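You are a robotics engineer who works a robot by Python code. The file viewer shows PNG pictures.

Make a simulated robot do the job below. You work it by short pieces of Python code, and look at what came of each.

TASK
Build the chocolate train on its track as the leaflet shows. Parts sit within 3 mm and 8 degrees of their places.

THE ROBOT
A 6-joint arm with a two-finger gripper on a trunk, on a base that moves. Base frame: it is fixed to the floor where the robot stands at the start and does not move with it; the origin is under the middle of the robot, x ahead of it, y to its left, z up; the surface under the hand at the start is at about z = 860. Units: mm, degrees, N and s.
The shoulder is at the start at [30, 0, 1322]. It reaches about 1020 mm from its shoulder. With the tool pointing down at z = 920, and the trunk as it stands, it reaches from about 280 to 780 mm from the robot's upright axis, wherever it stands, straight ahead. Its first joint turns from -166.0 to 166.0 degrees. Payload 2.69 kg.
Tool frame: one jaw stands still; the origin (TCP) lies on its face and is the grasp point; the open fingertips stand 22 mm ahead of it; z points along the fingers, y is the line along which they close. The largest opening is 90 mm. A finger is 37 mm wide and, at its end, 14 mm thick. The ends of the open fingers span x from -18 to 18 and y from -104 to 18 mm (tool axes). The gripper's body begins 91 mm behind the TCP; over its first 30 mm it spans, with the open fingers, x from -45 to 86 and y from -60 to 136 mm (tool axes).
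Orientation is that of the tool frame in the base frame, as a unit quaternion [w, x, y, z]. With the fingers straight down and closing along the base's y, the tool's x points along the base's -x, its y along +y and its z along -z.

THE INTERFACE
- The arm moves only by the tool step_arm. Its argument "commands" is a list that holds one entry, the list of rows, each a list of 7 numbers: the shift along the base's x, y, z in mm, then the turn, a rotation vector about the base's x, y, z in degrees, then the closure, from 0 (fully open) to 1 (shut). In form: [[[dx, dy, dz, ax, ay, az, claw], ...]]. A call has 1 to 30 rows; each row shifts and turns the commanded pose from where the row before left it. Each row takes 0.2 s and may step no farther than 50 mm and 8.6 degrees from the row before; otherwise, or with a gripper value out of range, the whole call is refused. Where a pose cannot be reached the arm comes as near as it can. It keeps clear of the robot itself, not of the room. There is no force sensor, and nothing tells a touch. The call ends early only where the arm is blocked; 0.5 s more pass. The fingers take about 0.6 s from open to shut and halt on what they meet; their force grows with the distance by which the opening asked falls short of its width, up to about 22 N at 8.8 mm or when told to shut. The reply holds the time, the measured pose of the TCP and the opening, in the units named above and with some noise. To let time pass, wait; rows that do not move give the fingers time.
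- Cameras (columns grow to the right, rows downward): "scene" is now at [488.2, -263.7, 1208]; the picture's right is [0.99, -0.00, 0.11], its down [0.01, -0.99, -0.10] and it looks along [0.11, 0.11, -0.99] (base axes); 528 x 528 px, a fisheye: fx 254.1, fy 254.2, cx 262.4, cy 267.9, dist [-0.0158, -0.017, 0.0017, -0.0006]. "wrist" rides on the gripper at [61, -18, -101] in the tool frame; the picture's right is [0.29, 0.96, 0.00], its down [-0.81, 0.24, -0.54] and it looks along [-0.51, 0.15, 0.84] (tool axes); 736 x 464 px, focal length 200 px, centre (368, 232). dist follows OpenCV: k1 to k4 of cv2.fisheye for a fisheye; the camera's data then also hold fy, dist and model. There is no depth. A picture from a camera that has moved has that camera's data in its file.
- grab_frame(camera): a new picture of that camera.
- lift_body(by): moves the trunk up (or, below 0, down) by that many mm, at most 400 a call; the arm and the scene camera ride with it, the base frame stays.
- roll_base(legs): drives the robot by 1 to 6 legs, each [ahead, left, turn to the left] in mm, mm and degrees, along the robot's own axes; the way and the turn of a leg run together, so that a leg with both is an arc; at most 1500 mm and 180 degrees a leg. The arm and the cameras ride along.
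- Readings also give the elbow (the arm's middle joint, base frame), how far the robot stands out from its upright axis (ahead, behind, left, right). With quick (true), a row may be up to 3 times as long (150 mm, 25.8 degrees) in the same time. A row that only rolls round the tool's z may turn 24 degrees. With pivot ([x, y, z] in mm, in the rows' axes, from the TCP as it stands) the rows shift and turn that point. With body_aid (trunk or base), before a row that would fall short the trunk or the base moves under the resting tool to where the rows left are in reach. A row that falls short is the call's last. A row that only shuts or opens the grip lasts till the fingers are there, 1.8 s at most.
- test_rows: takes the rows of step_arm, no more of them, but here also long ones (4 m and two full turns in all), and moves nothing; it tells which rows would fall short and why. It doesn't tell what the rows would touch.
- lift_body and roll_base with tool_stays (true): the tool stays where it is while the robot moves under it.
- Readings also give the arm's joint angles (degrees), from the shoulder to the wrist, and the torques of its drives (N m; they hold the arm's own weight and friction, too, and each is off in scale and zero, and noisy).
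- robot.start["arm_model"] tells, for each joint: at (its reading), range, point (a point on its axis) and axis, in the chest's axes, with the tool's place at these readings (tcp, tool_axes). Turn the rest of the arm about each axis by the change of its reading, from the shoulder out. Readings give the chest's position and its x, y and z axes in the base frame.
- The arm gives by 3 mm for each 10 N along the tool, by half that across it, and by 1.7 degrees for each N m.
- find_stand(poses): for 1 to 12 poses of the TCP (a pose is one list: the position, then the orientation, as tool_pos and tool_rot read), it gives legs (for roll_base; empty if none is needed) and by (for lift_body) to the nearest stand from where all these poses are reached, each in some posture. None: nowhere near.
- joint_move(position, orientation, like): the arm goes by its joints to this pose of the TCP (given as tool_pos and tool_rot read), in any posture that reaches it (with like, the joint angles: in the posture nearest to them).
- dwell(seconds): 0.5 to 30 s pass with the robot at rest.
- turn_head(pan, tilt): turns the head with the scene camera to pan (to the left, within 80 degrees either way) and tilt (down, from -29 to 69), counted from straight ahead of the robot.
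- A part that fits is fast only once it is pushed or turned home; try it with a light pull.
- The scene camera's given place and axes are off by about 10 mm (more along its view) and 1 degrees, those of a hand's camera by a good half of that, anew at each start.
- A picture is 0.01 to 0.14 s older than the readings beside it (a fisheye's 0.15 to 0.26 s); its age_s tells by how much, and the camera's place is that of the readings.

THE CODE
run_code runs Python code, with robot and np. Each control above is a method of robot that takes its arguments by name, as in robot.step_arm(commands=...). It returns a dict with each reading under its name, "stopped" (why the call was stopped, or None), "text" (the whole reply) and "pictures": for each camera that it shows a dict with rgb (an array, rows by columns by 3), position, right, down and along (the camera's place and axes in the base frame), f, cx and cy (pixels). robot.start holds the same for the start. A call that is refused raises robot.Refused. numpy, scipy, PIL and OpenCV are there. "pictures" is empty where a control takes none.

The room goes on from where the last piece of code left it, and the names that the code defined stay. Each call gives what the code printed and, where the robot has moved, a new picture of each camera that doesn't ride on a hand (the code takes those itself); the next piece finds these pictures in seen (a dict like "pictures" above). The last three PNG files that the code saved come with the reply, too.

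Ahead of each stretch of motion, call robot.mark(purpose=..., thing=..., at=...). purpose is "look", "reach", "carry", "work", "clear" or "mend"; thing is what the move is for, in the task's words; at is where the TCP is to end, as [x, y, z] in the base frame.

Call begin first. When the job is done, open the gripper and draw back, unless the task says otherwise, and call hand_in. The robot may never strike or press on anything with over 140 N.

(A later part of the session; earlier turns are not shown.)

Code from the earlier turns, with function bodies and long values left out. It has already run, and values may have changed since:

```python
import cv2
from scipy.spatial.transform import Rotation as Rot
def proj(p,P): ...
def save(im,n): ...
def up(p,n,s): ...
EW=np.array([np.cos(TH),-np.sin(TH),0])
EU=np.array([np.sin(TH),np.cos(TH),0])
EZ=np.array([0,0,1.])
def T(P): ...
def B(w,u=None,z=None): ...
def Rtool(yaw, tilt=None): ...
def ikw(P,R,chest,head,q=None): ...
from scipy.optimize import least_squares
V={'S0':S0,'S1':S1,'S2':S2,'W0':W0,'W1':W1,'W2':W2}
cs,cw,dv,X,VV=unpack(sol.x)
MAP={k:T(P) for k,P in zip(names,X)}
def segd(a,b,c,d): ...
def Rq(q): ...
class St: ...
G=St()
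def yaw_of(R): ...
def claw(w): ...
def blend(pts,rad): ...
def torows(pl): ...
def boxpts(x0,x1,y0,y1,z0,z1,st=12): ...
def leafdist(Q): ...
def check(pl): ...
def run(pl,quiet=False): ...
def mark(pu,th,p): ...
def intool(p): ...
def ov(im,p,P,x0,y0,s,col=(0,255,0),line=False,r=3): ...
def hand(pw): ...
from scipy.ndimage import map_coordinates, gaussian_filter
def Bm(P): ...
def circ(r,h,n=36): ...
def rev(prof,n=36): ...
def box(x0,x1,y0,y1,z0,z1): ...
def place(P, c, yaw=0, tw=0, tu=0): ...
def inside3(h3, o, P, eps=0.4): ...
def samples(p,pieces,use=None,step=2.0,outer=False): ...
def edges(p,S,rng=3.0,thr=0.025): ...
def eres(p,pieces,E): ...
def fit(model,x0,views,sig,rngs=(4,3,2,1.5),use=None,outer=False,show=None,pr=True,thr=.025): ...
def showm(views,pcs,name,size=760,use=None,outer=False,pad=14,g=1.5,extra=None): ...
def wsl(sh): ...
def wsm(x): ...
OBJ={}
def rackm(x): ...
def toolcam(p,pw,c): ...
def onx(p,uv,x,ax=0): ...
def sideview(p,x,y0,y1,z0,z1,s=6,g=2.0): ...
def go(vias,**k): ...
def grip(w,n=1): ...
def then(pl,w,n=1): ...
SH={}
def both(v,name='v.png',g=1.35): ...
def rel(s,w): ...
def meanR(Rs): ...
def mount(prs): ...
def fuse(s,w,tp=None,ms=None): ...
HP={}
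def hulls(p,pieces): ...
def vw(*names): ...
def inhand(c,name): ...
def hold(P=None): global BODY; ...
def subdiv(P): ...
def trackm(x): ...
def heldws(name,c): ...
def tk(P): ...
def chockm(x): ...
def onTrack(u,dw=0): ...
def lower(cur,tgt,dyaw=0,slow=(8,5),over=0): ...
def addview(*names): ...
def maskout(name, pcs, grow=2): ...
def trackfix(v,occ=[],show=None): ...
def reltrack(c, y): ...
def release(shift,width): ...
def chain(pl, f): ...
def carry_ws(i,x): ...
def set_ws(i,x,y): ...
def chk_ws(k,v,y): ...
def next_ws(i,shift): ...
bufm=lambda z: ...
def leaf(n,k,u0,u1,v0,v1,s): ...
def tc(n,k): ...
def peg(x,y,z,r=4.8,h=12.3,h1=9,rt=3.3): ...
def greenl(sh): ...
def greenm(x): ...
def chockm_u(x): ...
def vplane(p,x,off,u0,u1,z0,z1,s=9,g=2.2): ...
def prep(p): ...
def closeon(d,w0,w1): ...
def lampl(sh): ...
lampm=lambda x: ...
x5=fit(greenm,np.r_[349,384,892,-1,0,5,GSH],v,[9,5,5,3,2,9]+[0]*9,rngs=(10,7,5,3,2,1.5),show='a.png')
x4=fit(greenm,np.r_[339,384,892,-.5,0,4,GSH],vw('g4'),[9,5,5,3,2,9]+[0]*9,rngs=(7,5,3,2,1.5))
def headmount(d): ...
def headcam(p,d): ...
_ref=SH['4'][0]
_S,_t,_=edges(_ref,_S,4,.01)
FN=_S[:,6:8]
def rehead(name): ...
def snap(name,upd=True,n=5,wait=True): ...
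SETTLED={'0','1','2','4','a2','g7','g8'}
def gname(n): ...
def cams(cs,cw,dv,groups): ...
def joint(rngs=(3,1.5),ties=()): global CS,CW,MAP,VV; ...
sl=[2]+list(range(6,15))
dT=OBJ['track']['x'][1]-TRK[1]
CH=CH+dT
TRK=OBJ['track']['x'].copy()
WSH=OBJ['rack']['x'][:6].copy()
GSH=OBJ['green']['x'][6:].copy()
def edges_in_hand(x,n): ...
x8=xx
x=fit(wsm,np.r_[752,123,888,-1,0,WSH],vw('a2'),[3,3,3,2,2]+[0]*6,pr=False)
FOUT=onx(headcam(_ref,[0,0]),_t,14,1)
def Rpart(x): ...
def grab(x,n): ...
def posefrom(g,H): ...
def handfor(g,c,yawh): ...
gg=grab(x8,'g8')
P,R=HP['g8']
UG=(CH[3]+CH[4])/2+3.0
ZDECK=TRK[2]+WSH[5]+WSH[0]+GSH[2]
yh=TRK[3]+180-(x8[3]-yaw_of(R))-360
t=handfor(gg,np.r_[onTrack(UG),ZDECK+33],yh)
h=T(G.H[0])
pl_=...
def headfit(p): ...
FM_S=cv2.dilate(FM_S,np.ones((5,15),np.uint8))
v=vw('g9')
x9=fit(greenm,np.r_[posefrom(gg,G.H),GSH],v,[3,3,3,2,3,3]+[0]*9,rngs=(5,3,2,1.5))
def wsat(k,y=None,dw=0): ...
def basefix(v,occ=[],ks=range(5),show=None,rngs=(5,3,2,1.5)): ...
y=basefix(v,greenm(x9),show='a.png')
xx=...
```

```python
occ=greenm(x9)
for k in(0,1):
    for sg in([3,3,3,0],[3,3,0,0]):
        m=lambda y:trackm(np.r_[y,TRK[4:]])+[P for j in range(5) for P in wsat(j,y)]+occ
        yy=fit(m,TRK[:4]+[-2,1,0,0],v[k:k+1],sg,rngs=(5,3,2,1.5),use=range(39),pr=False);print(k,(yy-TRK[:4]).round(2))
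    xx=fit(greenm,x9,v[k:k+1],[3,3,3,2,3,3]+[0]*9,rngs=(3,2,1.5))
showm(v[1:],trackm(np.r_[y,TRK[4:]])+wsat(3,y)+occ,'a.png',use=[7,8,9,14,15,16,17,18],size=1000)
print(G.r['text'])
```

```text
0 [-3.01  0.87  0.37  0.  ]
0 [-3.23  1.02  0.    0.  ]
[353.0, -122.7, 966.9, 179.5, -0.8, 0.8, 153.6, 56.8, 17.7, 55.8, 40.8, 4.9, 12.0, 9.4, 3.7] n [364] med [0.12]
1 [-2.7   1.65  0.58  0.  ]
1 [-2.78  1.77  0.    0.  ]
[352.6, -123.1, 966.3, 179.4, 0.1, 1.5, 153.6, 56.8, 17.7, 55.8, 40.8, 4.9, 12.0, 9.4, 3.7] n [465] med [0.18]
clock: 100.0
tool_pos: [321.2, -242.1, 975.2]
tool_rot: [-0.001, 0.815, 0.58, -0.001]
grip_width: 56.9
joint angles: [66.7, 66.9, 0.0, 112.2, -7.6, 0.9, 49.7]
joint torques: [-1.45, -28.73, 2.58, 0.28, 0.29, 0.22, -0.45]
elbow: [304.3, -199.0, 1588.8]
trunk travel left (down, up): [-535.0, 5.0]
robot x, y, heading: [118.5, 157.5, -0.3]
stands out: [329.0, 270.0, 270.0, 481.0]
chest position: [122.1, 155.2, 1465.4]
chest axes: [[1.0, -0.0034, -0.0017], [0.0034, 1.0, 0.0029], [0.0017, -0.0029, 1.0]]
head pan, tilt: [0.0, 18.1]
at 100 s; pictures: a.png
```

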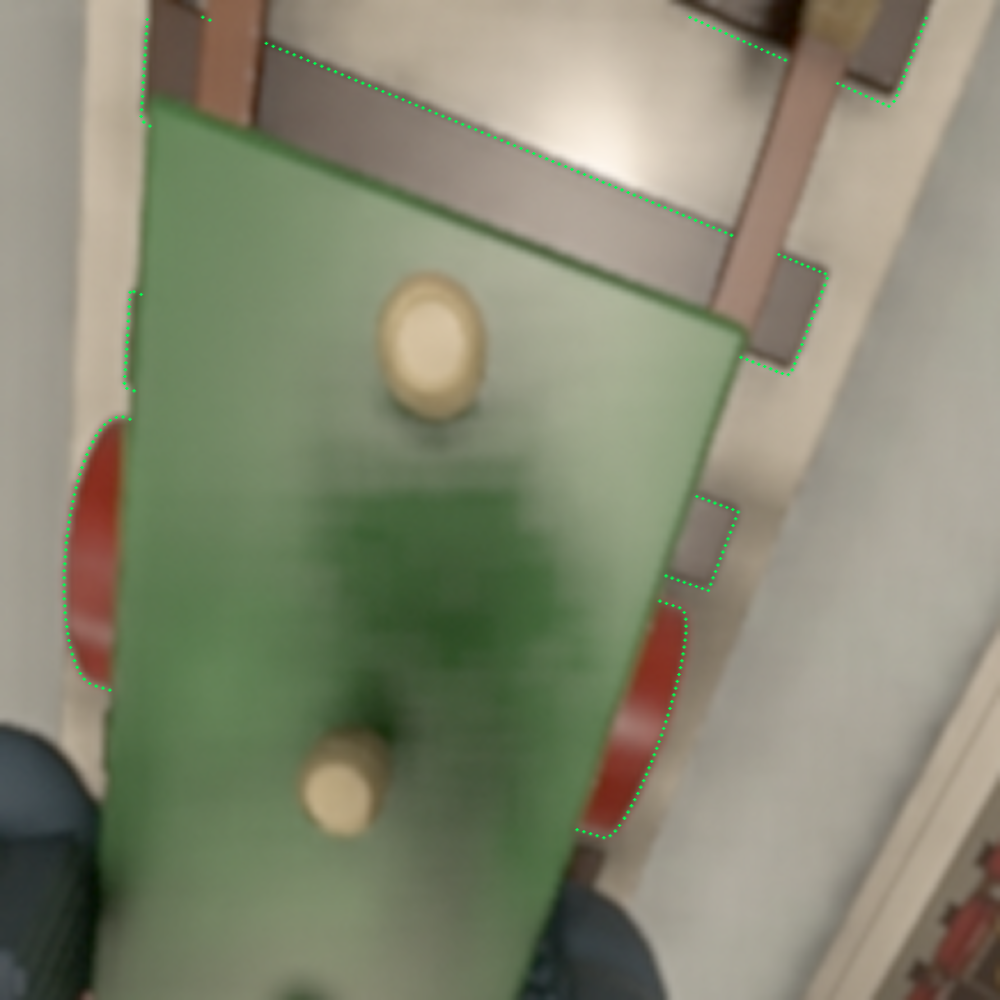

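```python
ZREL=WSH[5]+WSH[0]+GSH[2]   # deck top above the rail top when seated
rl=reltrack(x9,y);d=np.array([.3-rl[0],UG-rl[1],ZREL+20-rl[2]])
pl_=lower(x9[:3],x9[:3]+d,dyaw=0,slow=(8,4));mark('carry','green chassis',T(pl_[-1][0]));run(pl_)
v=snap('g10');gg=grab(x9,'g9')
x10=fit(greenm,np.r_[posefrom(gg,G.H),GSH],v,[3,3,3,2,3,3]+[0]*9,rngs=(4,3,2,1.5));y=basefix(v,greenm(x10),rngs=(7,5,3,2,1.5),show='a.png');print(reltrack(x10,y).round(1)-[0,UG,ZREL],'yaw',round((x10[3]-y[3])%360-180,2));both(v)
```

```text
t 101.3 cmd [ 381.6 -127.5  959.6] meas-cmd [-0.7  1.   0.8] rot [ 0.07  0.09 -0.21] grip 56.9 q [67.1, 69.1, 0.0, 110.8, -8.4, 0.0, 50.1] tq [-1.9, -28.58, 2.38, -0.15, 0.31, 0.33, -0.46] chest [122.0, 155.3, 1465.4]
g10 hand [ 380.7 -126.2  960.7] off [-0.9  1.4  1.1] yaw -90.15 tilt [0.31 0.1 ] spread 0.8 head [ 0.07 -0.64] 41
[350.9, -123.7, 950.7, 179.5, -0.4, 0.7, 153.6, 56.8, 17.7, 55.8, 40.8, 4.9, 12.0, 9.4, 3.7] n [355, 465] med [0.18, 0.24]
track seen at [-0.8   1.68  0.51 -0.12]
[-0.4        -1.25898006 18.14460951] yaw 0.12
at 102 s; pictures: scene, a.png, v.png
```

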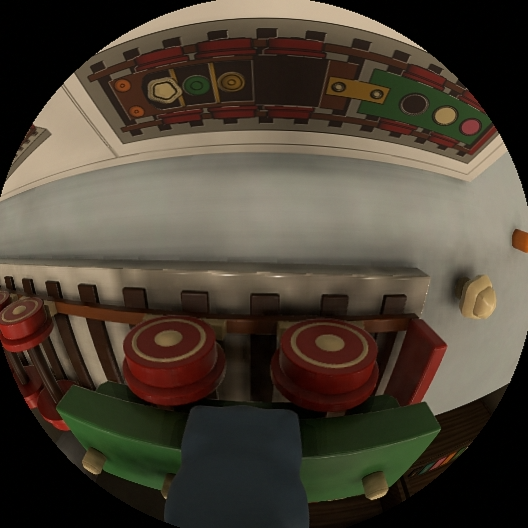

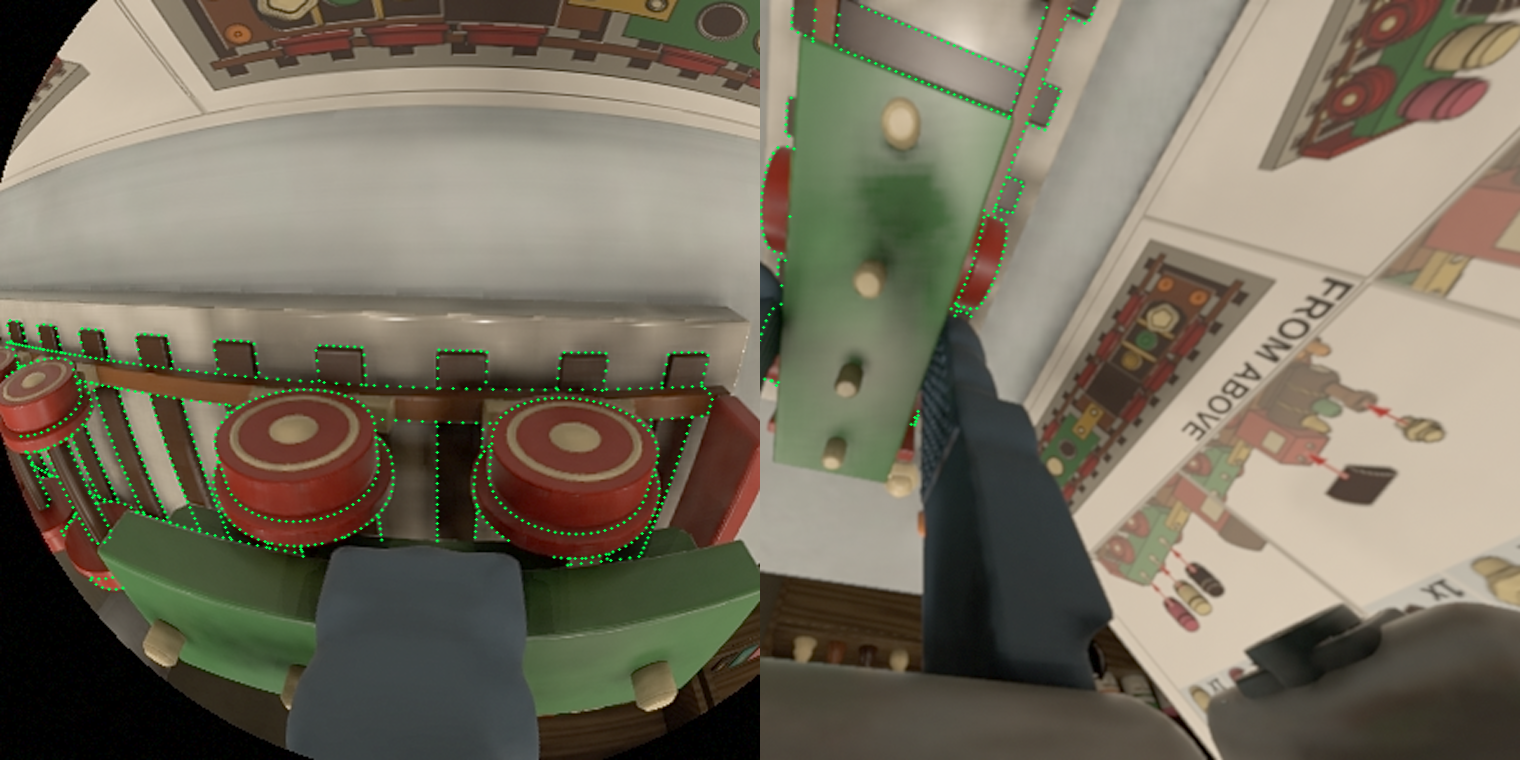

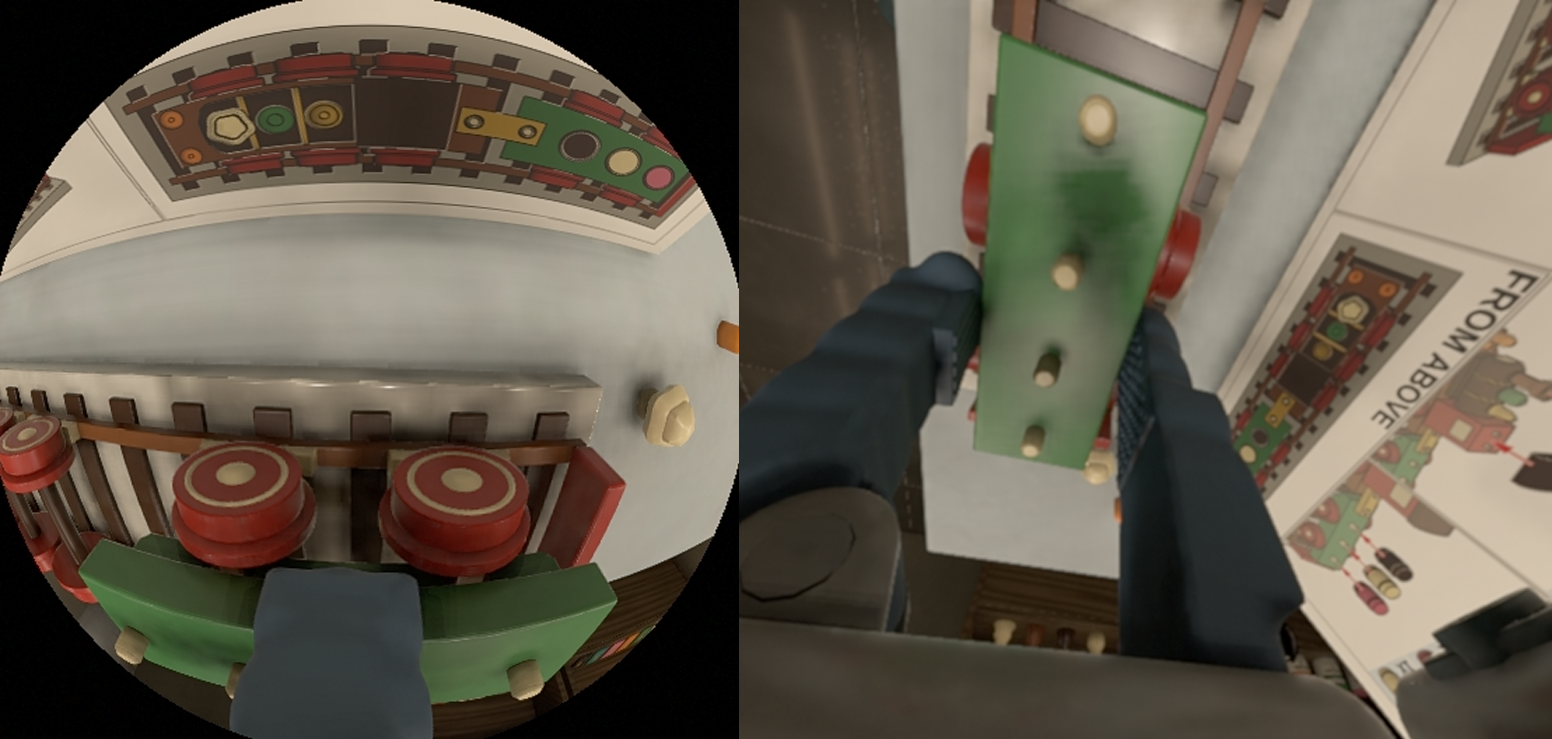

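```python
p0=G.P.copy();mark('carry','green chassis',T(G.H[0])+[.7,1,-10.5])
run([(p0+B(.7,1,-1.5),G.R,G.c),(p0+B(.7,1,-5),G.R,G.c),(p0+B(.7,1,-8.3),G.R,G.c),(p0+B(.7,1,-10.5),G.R,G.c)])
v=snap('g11');gg=grab(x10,'g10')
x11=fit(greenm,np.r_[posefrom(gg,G.H),GSH],v,[3,3,3,2,3,3]+[0]*9,rngs=(4,3,2,1.5));y=basefix(v,greenm(x11),rngs=(7,5,3,2,1.5));print(reltrack(x11,y).round(1)-[0,UG,ZREL],'yaw',round((x11[3]-y[3])%360-180,2));both(v)
```

```text
t 103.3 cmd [ 382.3 -126.5  949.1] meas-cmd [-1.4  1.3  0.6] rot [ 0.07  0.09 -0.21] grip 56.9 q [67.0, 70.5, 0.0, 109.9, -9.1, -0.4, 51.0] tq [-1.41, -29.08, 2.42, 0.42, 0.3, 0.26, -0.45] chest [122.1, 155.2, 1465.4]
g11 hand [ 380.7 -125.2  950.7] off [-1.6  1.3  1.6] yaw -90.17 tilt [0.38 0.05] spread 0.8 head [ 0.07 -0.64] 44
[350.9, -122.8, 940.6, 179.5, -0.3, 0.6, 153.6, 56.8, 17.7, 55.8, 40.8, 4.9, 12.0, 9.4, 3.7] n [322, 463] med [0.2, 0.26]
track seen at [-0.64  1.54  0.26 -0.19]
[-0.1        -0.15898006  8.34460951] yaw 0.18
at 104 s; pictures: scene, v.png
```

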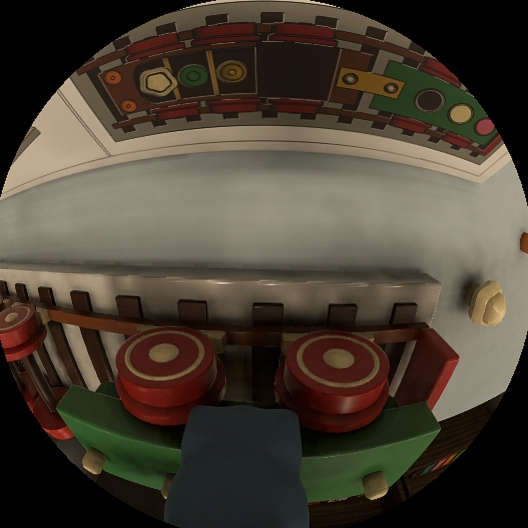

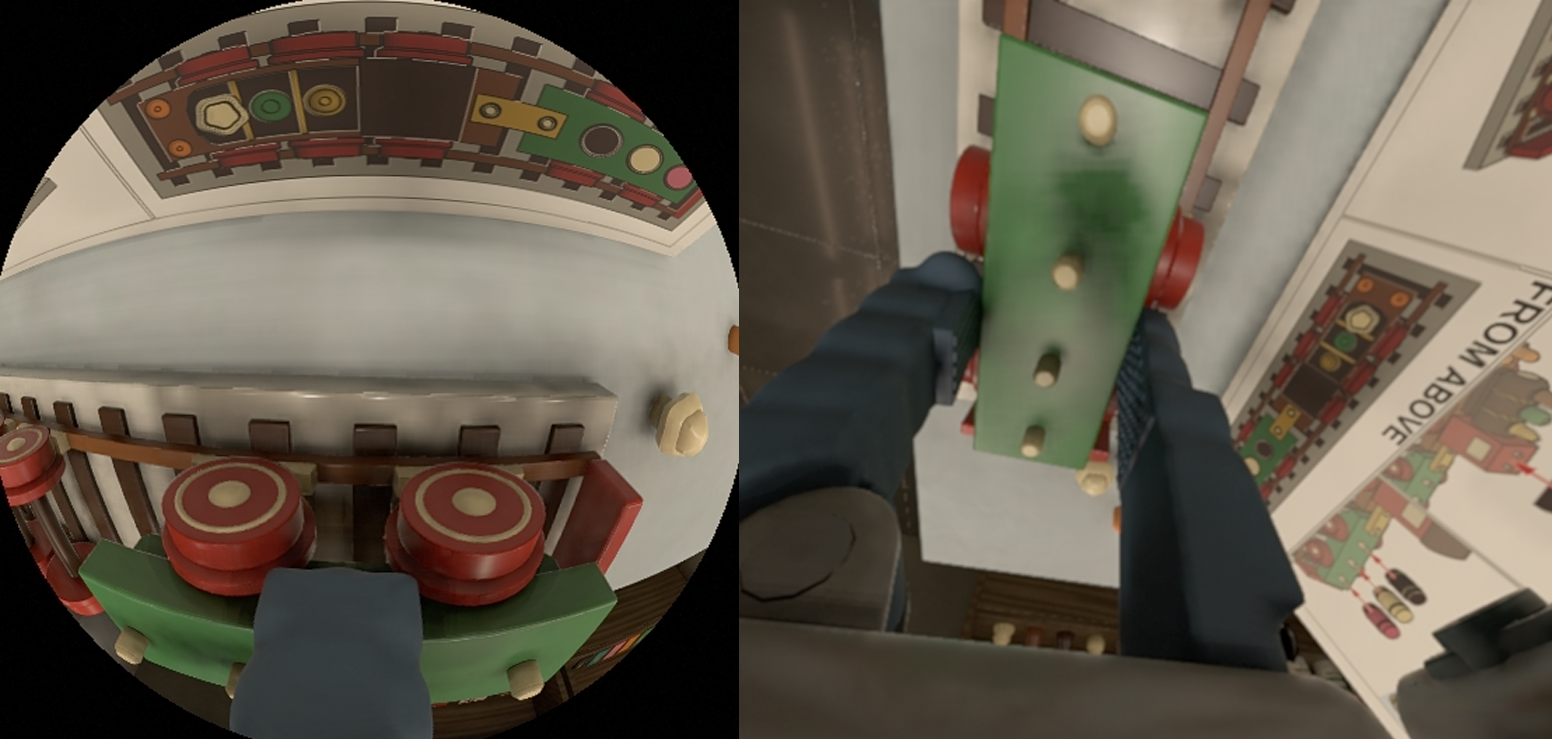

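```python
p0=G.P.copy();mark('carry','green chassis',T(G.H[0])+[0,0,-1.2])
run([(p0+B(0,0,-1.2),G.R,G.c),(p0+B(0,0,-1.2),G.R,claw(52)),(p0+B(0,0,-1.2),G.R,claw(55.5)),(p0+B(0,0,-1.2),G.R,claw(59)),(p0+B(0,0,-1.2),G.R,claw(63))])
v=snap('g12')
x12=fit(greenm,np.r_[x11[:2],x11[2]-8,x11[3],0,0,GSH],v,[3,3,5,2,3,3]+[0]*9,rngs=(7,5,3,2,1.5),show='a.png');y=basefix(v,greenm(x12),rngs=(7,5,3,2,1.5));print(reltrack(x12,y).round(1)-[0,UG,ZREL],'yaw',round((x12[3]-y[3])%360-180,2));both(v)
```

```text
t 105.8 cmd [ 382.3 -126.5  947.9] meas-cmd [-1.5  0.8  2.3] rot [ 0.13  0.19 -0.3 ] grip 63.2 q [66.9, 70.6, 0.0, 109.7, -9.1, -0.2, 51.0] tq [-1.62, -28.0, 2.52, 0.21, 0.26, 0.13, -0.44] chest [122.0, 155.3, 1465.4]
g12 hand [ 381.1 -125.2  950.1] off [-1.1  1.3  2.2] yaw -90.10 tilt [0.47 0.18] spread 1.3 head [ 0.07 -0.65] 48
[350.3, -122.4, 933.2, 180.1, -0.3, 0.1, 153.6, 56.8, 17.7, 55.8, 40.8, 4.9, 12.0, 9.4, 3.7] n [297, 468] med [0.16, 0.24]
track seen at [-0.95  1.09  0.46 -0.13]
[-0.7         0.64101994  0.74460951] yaw 0.77
at 106 s; pictures: scene, a.png, v.png
```

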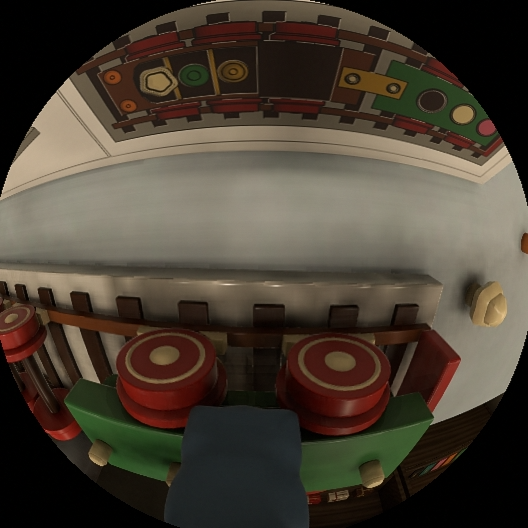

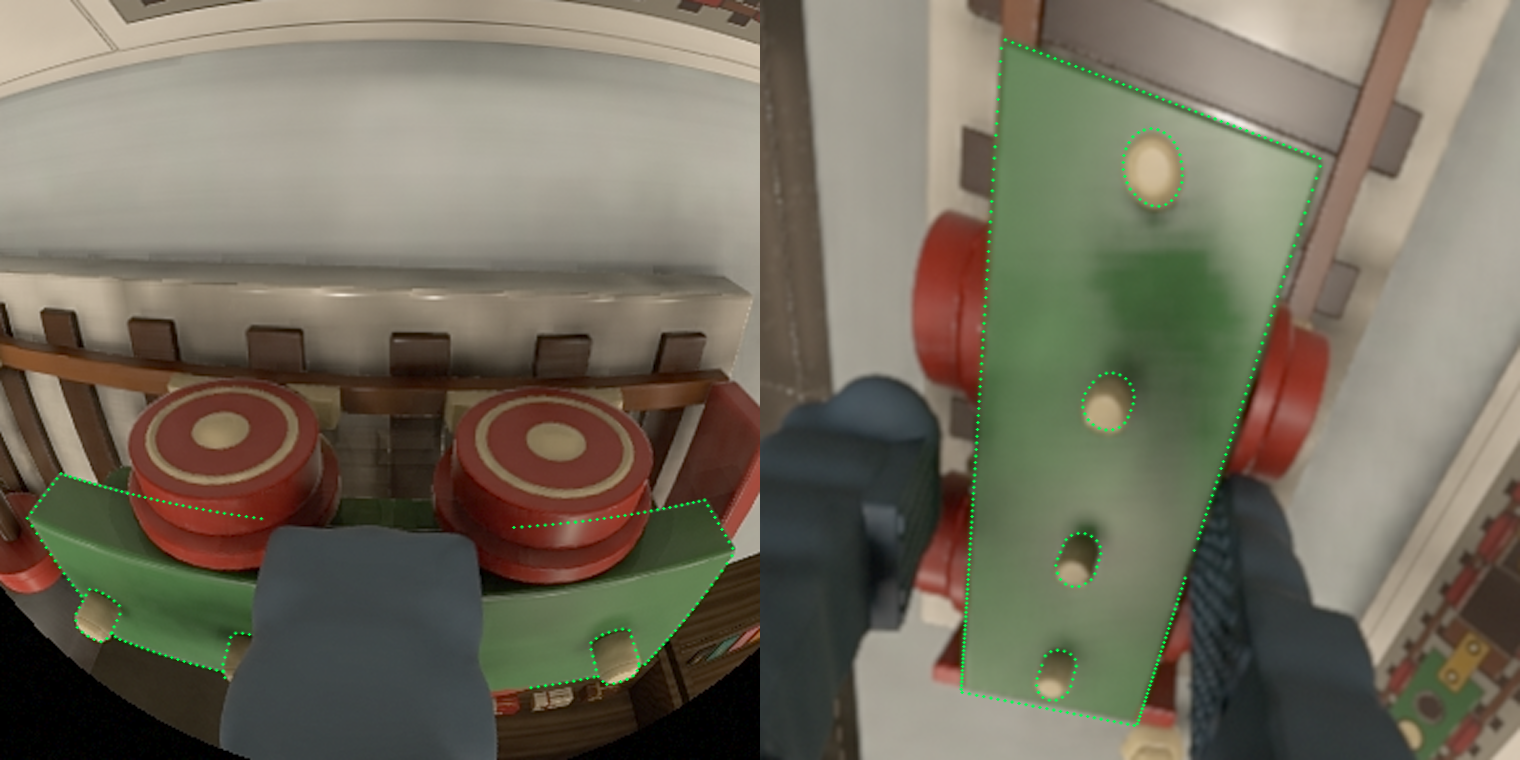

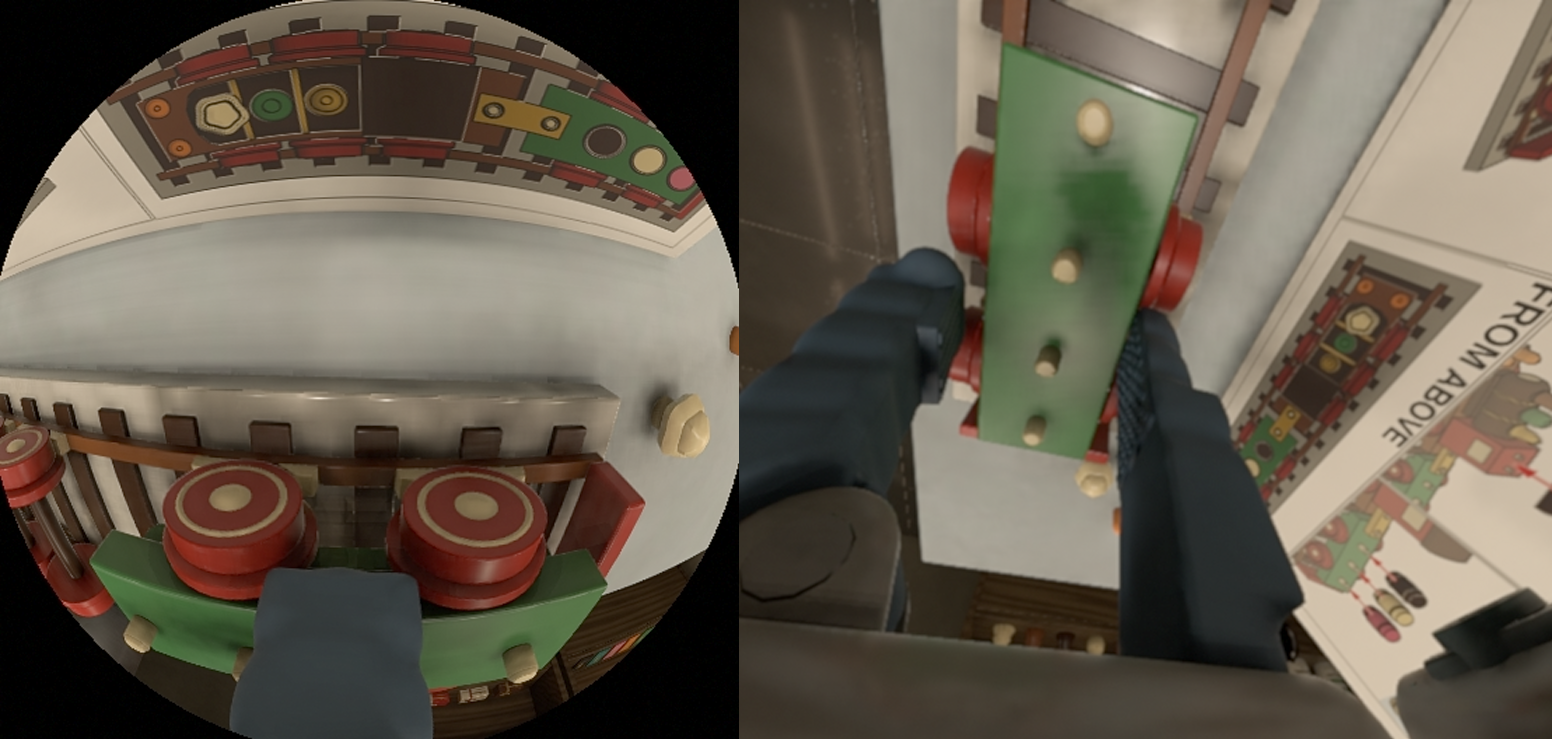

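```python
allws=lambda y=None:[P for k in range(5) for P in wsat(k,y)]
for n,xx in(('g9',x9),('g10',x10),('g12',x12)):
    V['S'+n],V['W'+n]=maskout(n,greenm(xx)+[place(box(-25,25,-68,68,-30,0),xx[:3],xx[3])]+allws(y));SETTLED.add(n);OBJ['track']['views']+=['S'+n,'W'+n]
joint(rngs=(6,3,1.5),ties=[('green',sl,'g7',sl),('green',sl,'g8',sl)]);print({k:MAP[k].round(1).tolist() for k in('tFL','tBL','stand')})
dT=OBJ['track']['x'][1]-TRK[1];CH=CH+dT;UG+=dT;TRK=OBJ['track']['x'].copy();WSH=OBJ['rack']['x'][:6].copy();GSH=OBJ['green']['x'][6:].copy()
def brownl(sh):
    L,W,t,p1,p2,p3,p4,p5,p6,pw=sh;pg=GSH[5:]
    return [box(-W/2,W/2,-L/2,L/2,-t,0)]+[peg(0,p,0,*pg) for p in(p1,p2,p3,p4,p5)]+[peg(s*pw,p6,0,*pg) for s in(1,-1)]
def brownm(x): return [place(P,x[:3],x[3],x[4],x[5]) for P in brownl(x[6:])]
bv=[VV[k] for k in('W0','W2','S2','W1')]
xb=fit(brownm,[683,-354,888,-76.6,0,0,208,GSH[1],GSH[2],-93,-64,-36,3,53,93,19],bv,[6,6,3,3,0,0,4,0,0,4,4,4,4,4,4,2],rngs=(6,4,3,2,1.5),show='a.png')
```

```text
CS [ 3.66 -4.29 24.32  0.26  0.37  1.33] +- [0.26 0.28 0.42 0.04 0.03 0.04]
CW [-1.64 -1.37 -0.38  0.86  0.29 -0.42] +- [0.24 0.32 0.36 0.03 0.04 0.04]
0 [ 1.01 -0.21 -0.14  0.03 -0.1  -0.04 -0.    0.    0.  ]
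1 [ 0.32  0.17 -0.24  0.08 -0.07 -0.02  0.   -0.    0.  ]
2 [ 0.5   0.51 -0.76  0.05 -0.11  0.05 -0.    0.    0.  ]
3 [ 0.29 -0.81 -0.16  0.07 -0.05  0.02  0.18 -0.52 -1.4 ]
4 [ 0.06 -0.22 -0.1   0.15 -0.05  0.16  0.   -0.    0.  ]
a1 [-0.66  0.61  0.16  0.05  0.04  0.1  -0.59  0.23  0.45]
b1 [-0.71  0.48  0.72 -0.02  0.02 -0.08  0.54 -0.46 -0.99]
b2 [-0.9   0.36  0.62 -0.   -0.02 -0.13  0.8  -0.71  0.12]
g1 [ 0.51  0.2  -0.65 -0.08 -0.05  0.02  0.14  0.44  1.07]
h1m [-0.57 -0.23  0.75  0.01 -0.06 -0.09  0.45 -0.8  -0.62]
a2 [-0.6   0.82  0.38  0.04 -0.05  0.07 -0.    0.    0.  ]
g7 [ 0.   -0.    0.63 -0.07 -0.16 -0.08 -0.    0.   -0.  ]
g8 [ 0.   -0.    0.22 -0.06 -0.12 -0.07 -0.    0.   -0.  ]
g10 [-0.35 -0.8  -0.51  0.07  0.03 -0.04 -0.    0.    0.  ]
g12 [-0.06 -0.1  -0.48  0.08  0.01 -0.05 -0.   -0.    0.  ]
g9 [ 1.18 -0.82 -0.43  0.13 -0.06 -0.07 -0.    0.   -0.  ]
rack [  5.79  29.88   4.37  23.26  45.59  19.78 749.31 124.58 888.52  -0.27 749.5  188.1  888.6   -0.36 749.94] {'S2': (380, 0.24), 'S3': (1030, 0.15), 'S4': (916, 0.15), 'W4': (575, 0.26), 'Sa1': (1073, 0.19), 'Wa1': (885, 0.27), 'Sa2': (1025, 0.18), 'Wa2': (822, 0.27)}
track [354.89 177.97 888.73  -0.39  40.78   6.7    7.17  54.6   13.49   2.66  34.5   14.55] {'Sb1': (519, 0.14), 'Wb1': (1090, 0.21), 'Sb2': (417, 0.19), 'Wb2': (1038, 0.18), 'S0': (797, 0.14), 'W0': (924, 0.34), 'S2': (599, 0.14), 'Sh1m': (592, 0.16), 'Wh1m': (1227, 0.19), 'Sg1': (71, 0.24), 'Sg9': (401, 0.22), 'Wg9': (137, 0.3), 'Sg10': (391, 0.14), 'Wg10': (158, 0.17), 'Sg12': (372, 0.18), 'Wg12': (209, 0.19)}
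green [337.24 384.94 887.52  -0.45   0.     0.   153.84  56.65  17.68  55.93  40.78   4.89  12.02   9.34   3.85] {'Sg1': (218, 0.17), 'Wg1': (241, 0.14), 'Wb1': (197, 0.18), 'Wb2': (229, 0.18), 'Wh1m': (200, 0.17), 'S2': (82, 0.24), 'W2': (96, 0.2)}
g7 [338.9  384.73 887.52  -0.57  -0.     0.   153.84  56.66  17.68  55.93  40.77   4.89  12.02   9.34   3.85] {'Sg7': (215, 0.21), 'Wg7': (322, 0.11)}
g8 [338.9  385.23 887.52  -0.44  -0.    -0.   153.84  56.66  17.68  55.93  40.77   4.89  12.02   9.34   3.85] {'Sg8': (230, 0.17), 'Wg8': (307, 0.13)}
{'tFL': [253.2, 486.5, 858.3], 'tBL': [829.2, 483.1, 858.3], 'stand': [664.2, 158.6, 859.8]}
[687.6, -356.7, 881.9, -76.1, 0.0, 0.0, 206.9, 56.7, 17.7, -93.0, -63.8, -37.3, 1.0, 51.2, 94.3, 18.6] n [244, 154, 125, 181] med [0.14, 0.2, 0.8, 0.22]
at 106 s; pictures: a.png
```

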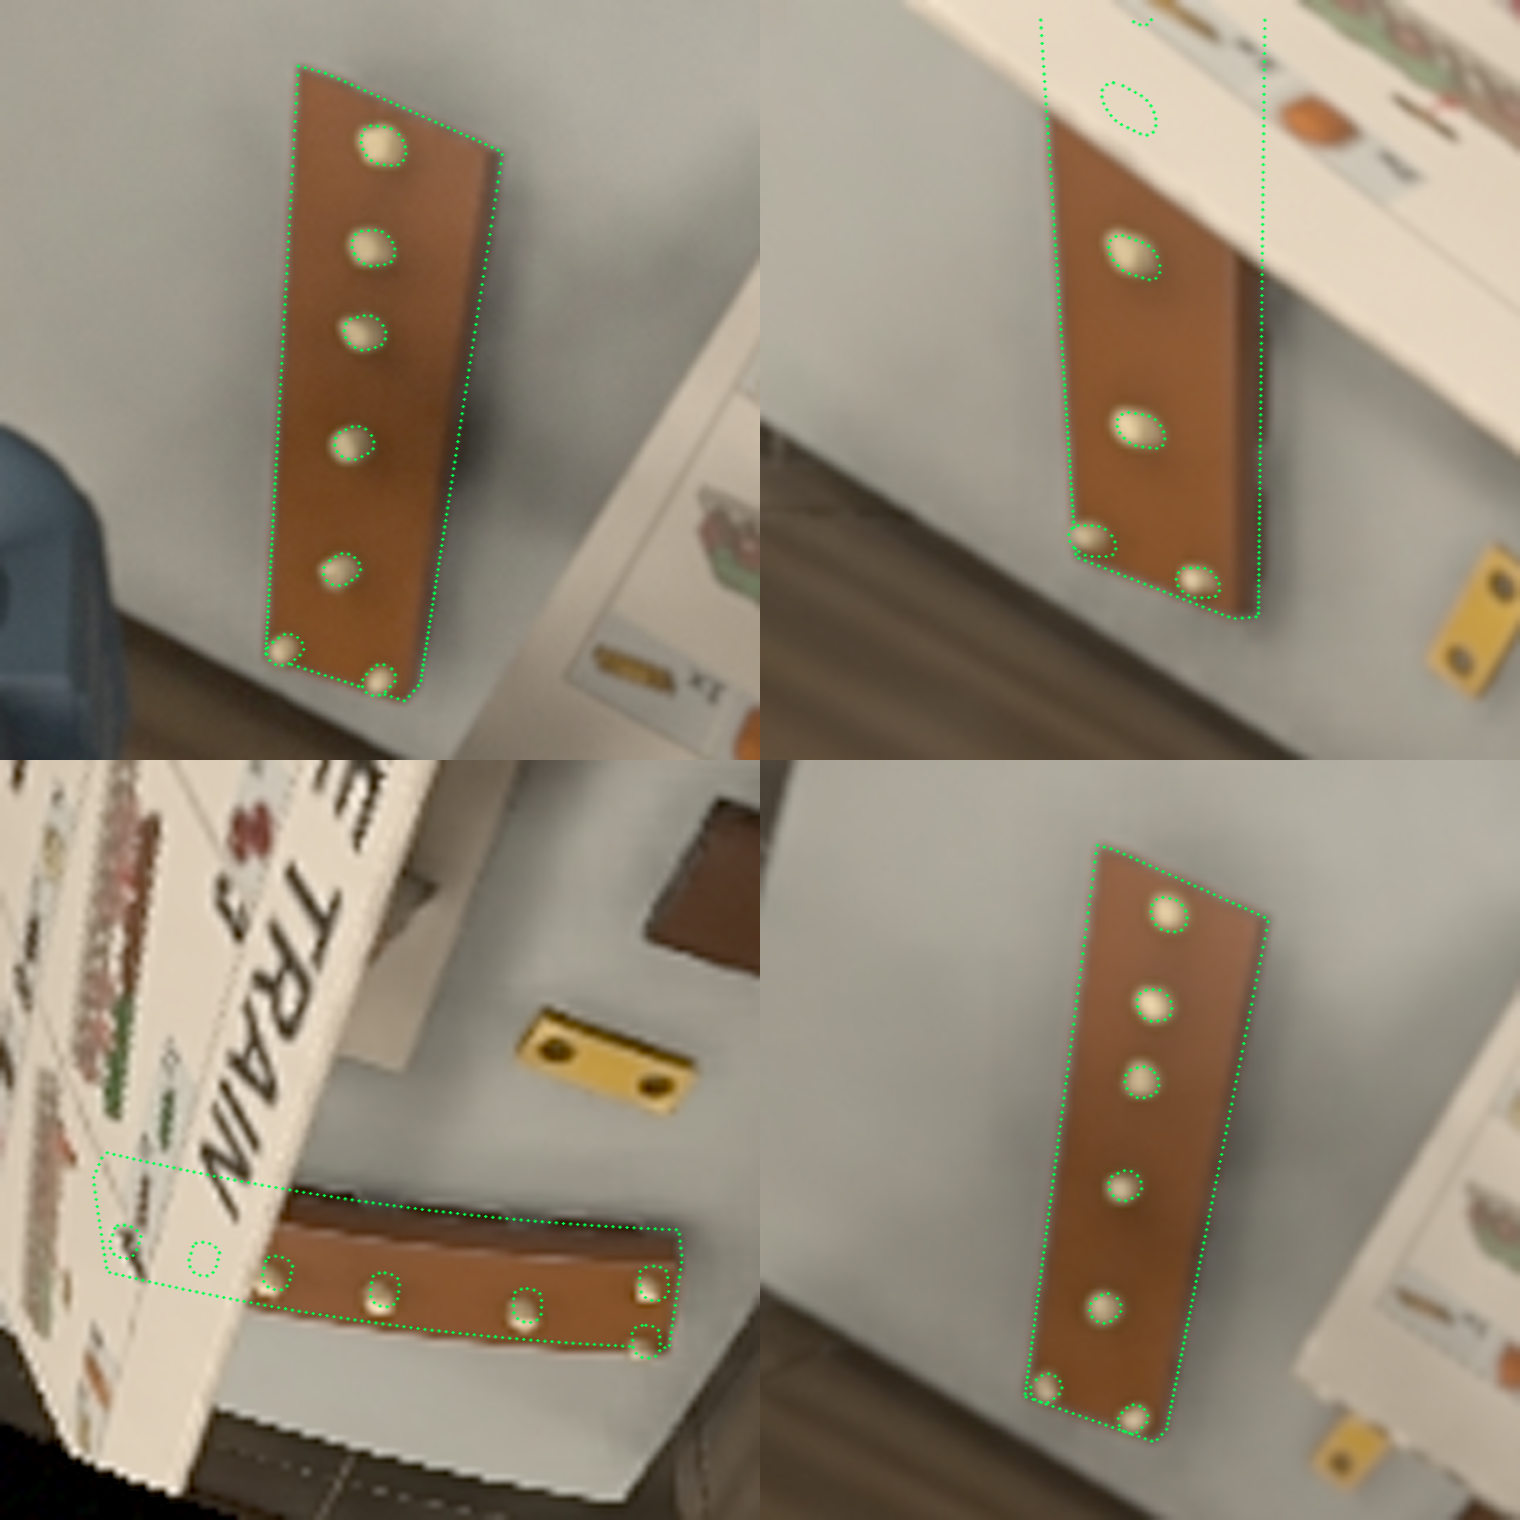

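```python
hold(None);h=T(G.H[0]);mark('clear','green chassis',(h[0]+2,h[1],1005))
pl_=go([(h[0]+1.5,h[1],h[2]+8),(h[0]+2,h[1],1005)],width=68,rad=4,vstart=(8,6),cspan=(.3,1));run(pl_)
c0=np.array(G.r['robot x, y, heading']);tp0=np.array(G.r['tool_pos']);ax0=np.array(G.r['chest axes'])[0]
d=B(0,-190,0);mark('reach','brown chassis',(h[0]+2,h[1]-190,1005))
r=robot.roll_base(legs=[[float(d[0]),float(d[1]),0]]);G.r=r;print(r['text'])
ax1=np.array(r['chest axes'])[0];dh=np.arctan2(ax1[1],ax1[0])-np.arctan2(ax0[1],ax0[0]);print('heading change',np.degrees(dh))
G.R=Rot.from_rotvec([0,0,dh]).as_matrix()@G.R;G.head+=np.degrees(dh);G.chest=np.array(r['chest position'])
off=G.off.copy();v=snap('n1',wait=False);G.P=G.H[0]-off;G.off=off;up(v[0],'s.png',2.5);up(v[1],'w.png',2)
print(T(np.r_[r['robot x, y, heading'][:2],0]))
```

```text
t 107.8 cmd [ 384.3 -126.5 1002.8] meas-cmd [-1.2  0.6  2.9] rot [ 0.2   0.28 -0.3 ] grip 67.2 q [66.7, 62.7, 0.0, 114.6, -1.3, 2.8, 43.5] tq [-1.55, -27.12, 2.22, -0.67, 0.33, 0.33, -0.5] chest [121.9, 155.4, 1465.4]
clock: 109.8
tool_pos: [258.8, -427.0, 1005.0]
tool_rot: [-0.003, 0.816, 0.578, 0.001]
grip_width: 67.2
joint angles: [66.7, 62.8, 0.0, 114.6, -1.1, 2.8, 43.4]
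joint torques: [-2.21, -27.88, 2.14, 0.07, 0.21, 0.13, -0.4]
elbow: [234.6, -370.0, 1617.3]
trunk travel left (down, up): [-535.0, 5.0]
robot x, y, heading: [57.4, -20.3, -0.1]
stands out: [329.0, 270.0, 270.0, 482.0]
chest position: [57.8, -26.3, 1465.8]
chest axes: [[1.0, -0.0051, -0.0015], [0.0051, 1.0, 0.0032], [0.0015, -0.0033, 1.0]]
head pan, tilt: [0.0, 18.1]
heading change -0.09740104241019301
n1 hand [ 383.5 -318.4 1005. ] off [  -0.7 -191.8    2.2] yaw -90.35 tilt [ 0.52 -0.07] spread 1.2 head [ 0.69 -0.69] 37
[60.88179977 -0.50641502  0.        ]
at 110 s; pictures: scene, s.png, w.png
```

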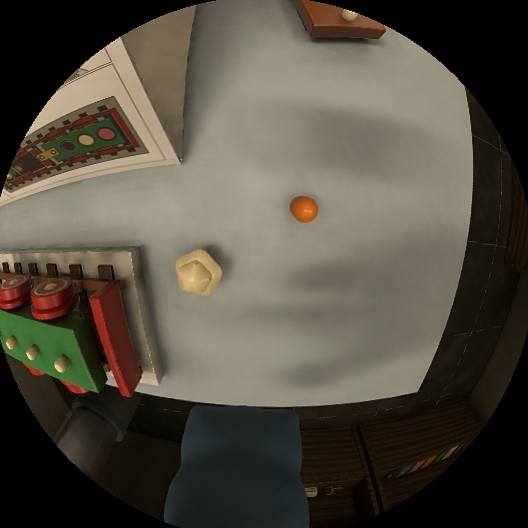

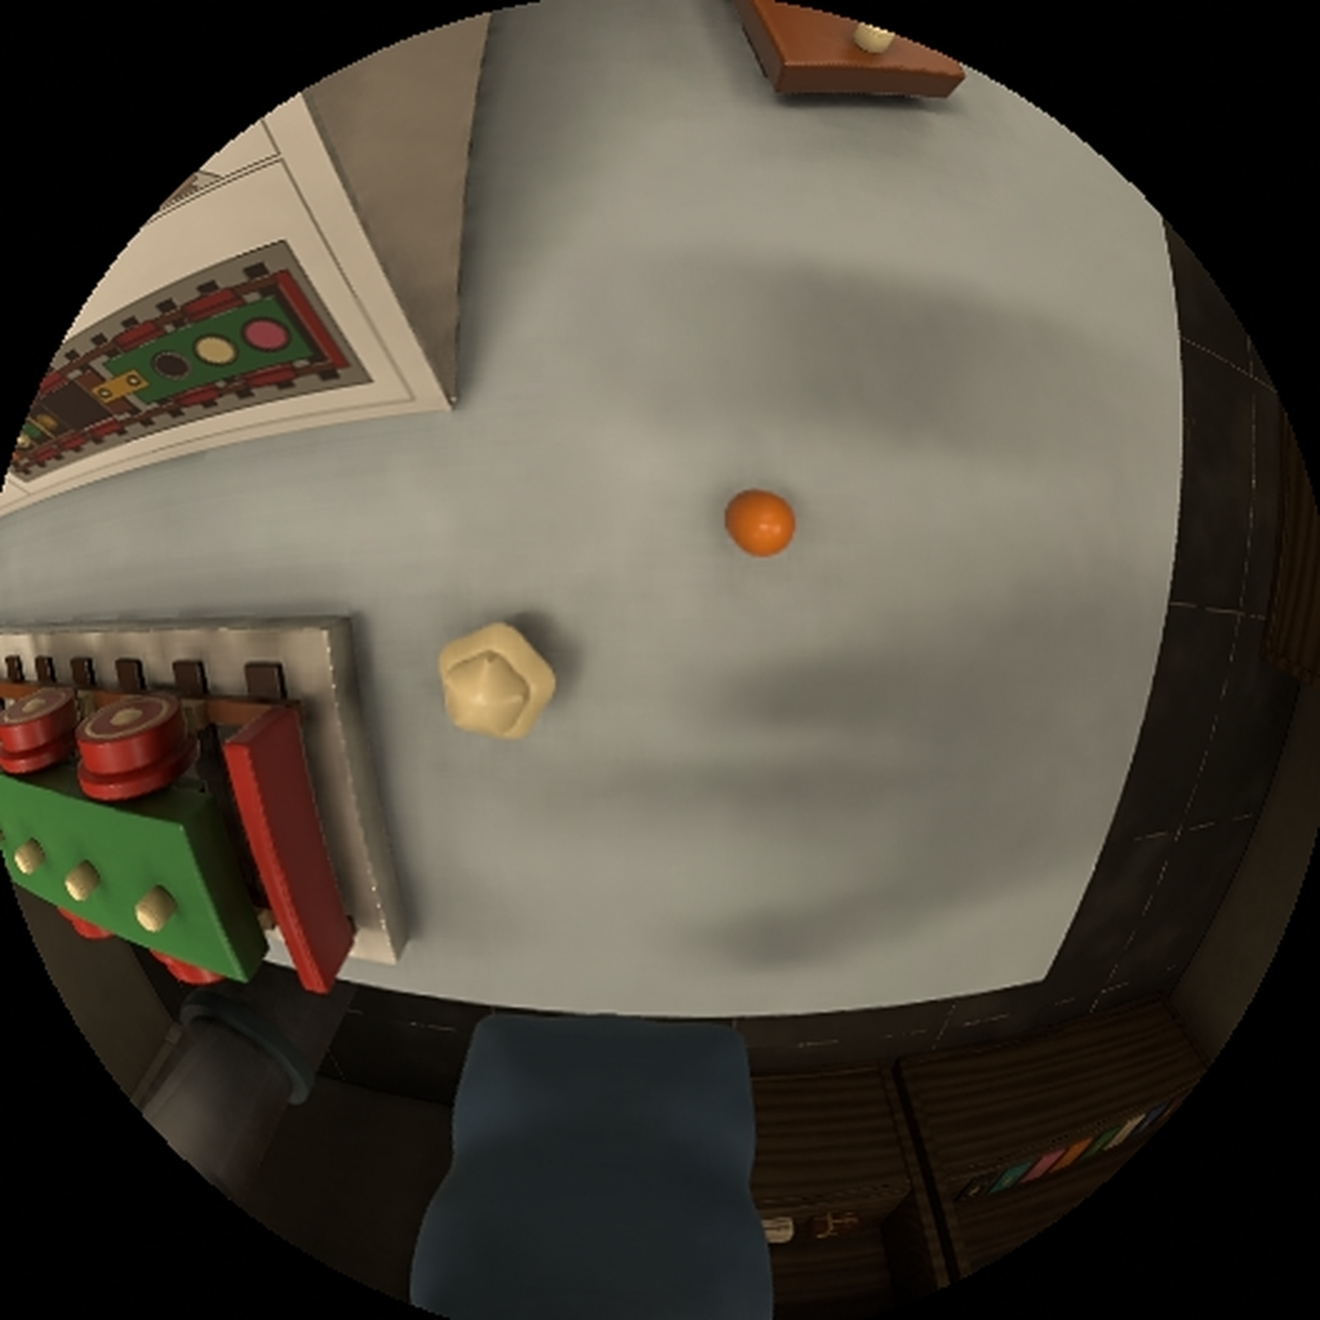

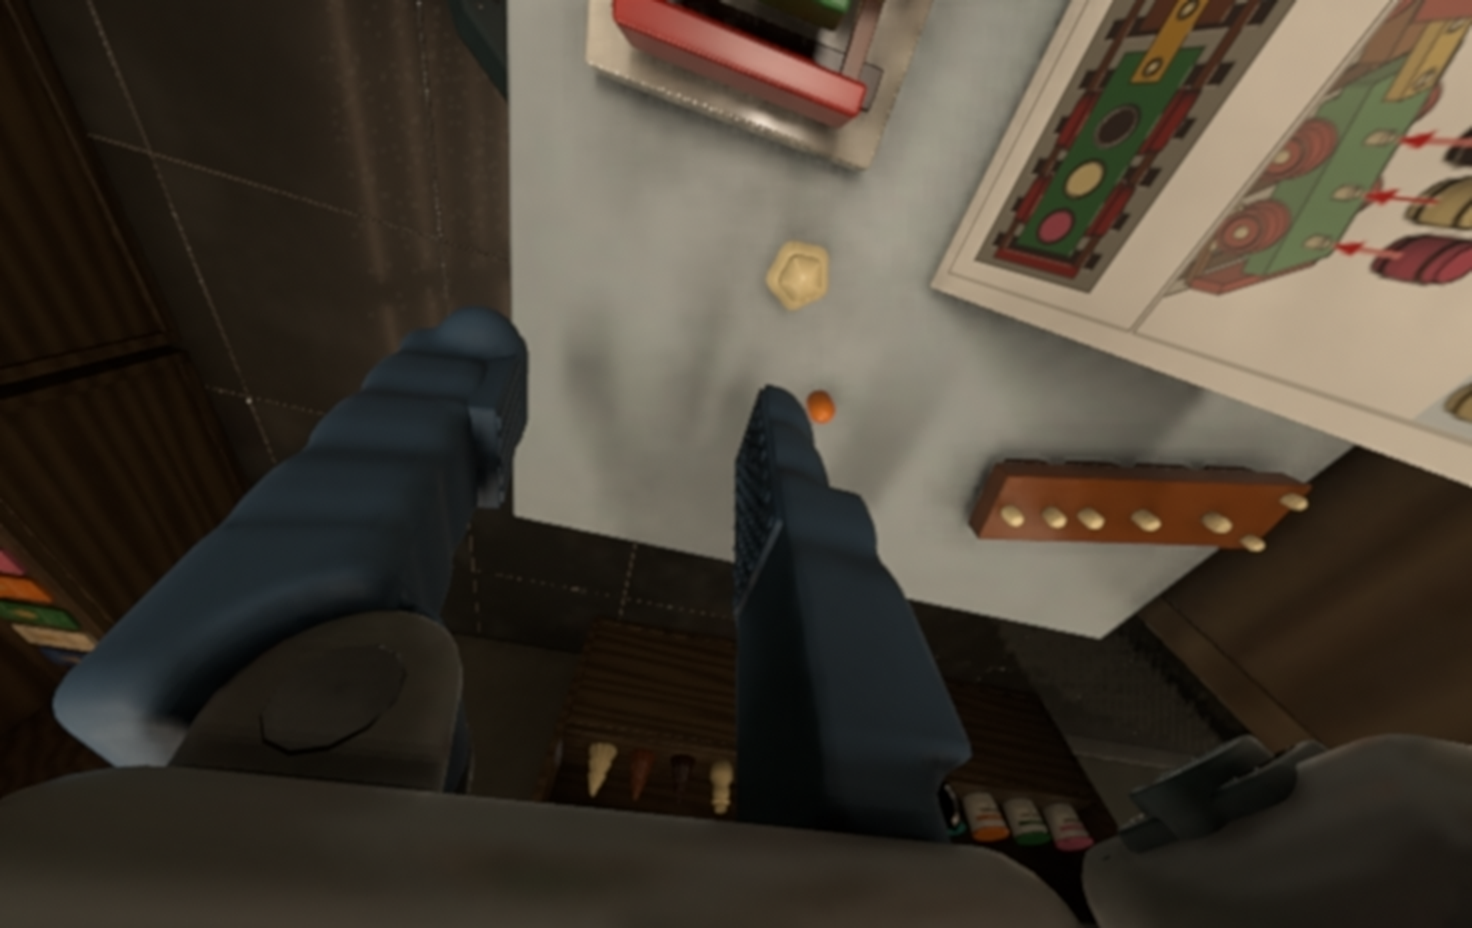

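```python
def qtest(w,u,z,yaw,du=0):
    q,e,pts=ikw(B(w,u,z),Rtool(yaw),G.chest+B(0,du,0),0);return q.round(0),round(e,1),round(leafdist(np.linspace(pts[3],pts[4],30)).min())
for nm,p_ in dict(brown=(669,-395,898,-166),coupler=(725,-215,880,0),cab=(770,-30,925,-27),chim=(768,35,890,0),roof=(753,-120,880,0),boiler=(630,350,900,-90),cream=(629,275,885,0),bell=(506,385,880,0),roofset=(384,20,1060,-90),steamset=(355,140,1090,0),cplset=(363,-40,955,-90)).items(): print(nm,*qtest(*p_,du=-60))
tp0=np.array(G.r['tool_pos']);ax0=np.array(G.r['chest axes'])[0];h=T(G.H[0])
d=B(0,-60,0);mark('reach','brown chassis',(h[0],h[1]-60,1005))
r=robot.roll_base(legs=[[float(d[0]),float(d[1]),0]]);G.r=r;print(r['stopped'],r['robot x, y, heading'])
ax1=np.array(r['chest axes'])[0];dh=np.arctan2(ax1[1],ax1[0])-np.arctan2(ax0[1],ax0[0])
G.R=Rot.from_rotvec([0,0,dh]).as_matrix()@G.R;G.head=np.degrees(np.arctan2(ax1[1],ax1[0]));G.chest=np.array(r['chest position'])
off=G.off.copy();v=snap('n2',wait=False);G.P=G.H[0]-off;G.off=off
xb=fit(brownm,np.r_[xb[:2],887.5,xb[3:]],vw('n1')[1:]+vw('n2')[1:]+[VV['W0']],[6,6,1,3,0,0,2,0,0,2,2,2,2,2,2,1],rngs=(6,4,3,2,1.5))
def dirs(yaw): a=np.radians(yaw);return np.array([-np.sin(a),np.cos(a),0]),np.array([np.cos(a),np.sin(a),0])  # local +y, local +x in table axes
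fy,fx=dirs(xb[3]);t=xb[:3]-26*fy+(28.3+2+4.5)*fx+[0,0,48];print(t)
pl_=go([(560,-400,1000),(t[0],t[1],985),t],yaw=xb[3]-90+.3,rad=[80,30],yspan=(0,.8))
check(pl_)
```

```text
brown [ 49.  95.  45.  -0.  40. 136.] 0.0 128
coupler [ 33.  95.  48.   0.  37. -14.] 0.0 78
cab [17. 92. 47.  0. 42. 29.] 0.0 134
chim [11. 99. 37.  0. 45.  7.] 0.0 105
roof [25. 97. 43.  0. 40. -6.] 0.0 95
boiler [-18.  95.  44.   0.  41. 127.] 0.0 179
cream [-12.  91.  58.   0.  31.  31.] 0.0 110
bell [-28.  89.  65.   0.  26.  46.] 0.0 246
roofset [  5.  54. 139.  -1. -13. 105.] 0.0 295
steamset [-17.  49. 137.  -2.  -6.  38.] 0.0 336
cplset [ 16.  73. 132.  -0. -25.  93.] 0.0 259
None [34.5, -74.4, -0.1]
n2 hand [ 381.8 -377.9 1005.5] off [ -2.9 -58.2   2.7] yaw -90.37 tilt [0.52 0.06] spread 1.5 head [ 0.49 -0.68] 20
[688.0, -354.9, 887.2, -76.3, 0.0, 0.0, 209.0, 56.7, 17.7, -94.4, -65.4, -39.1, -0.2, 50.0, 89.3, 19.0] n [297, 352, 253] med [0.32, 0.27, 0.25]
[ 670.99476467 -394.82860482  935.23261213]
rows 18 hand-leaflet 40 arm axis-leaflet 146 ikerr 0.0 q end [ 49.  89.  51.  -0.  40. 136.] | every row is in reach
at 111 s; pictures: scene
```

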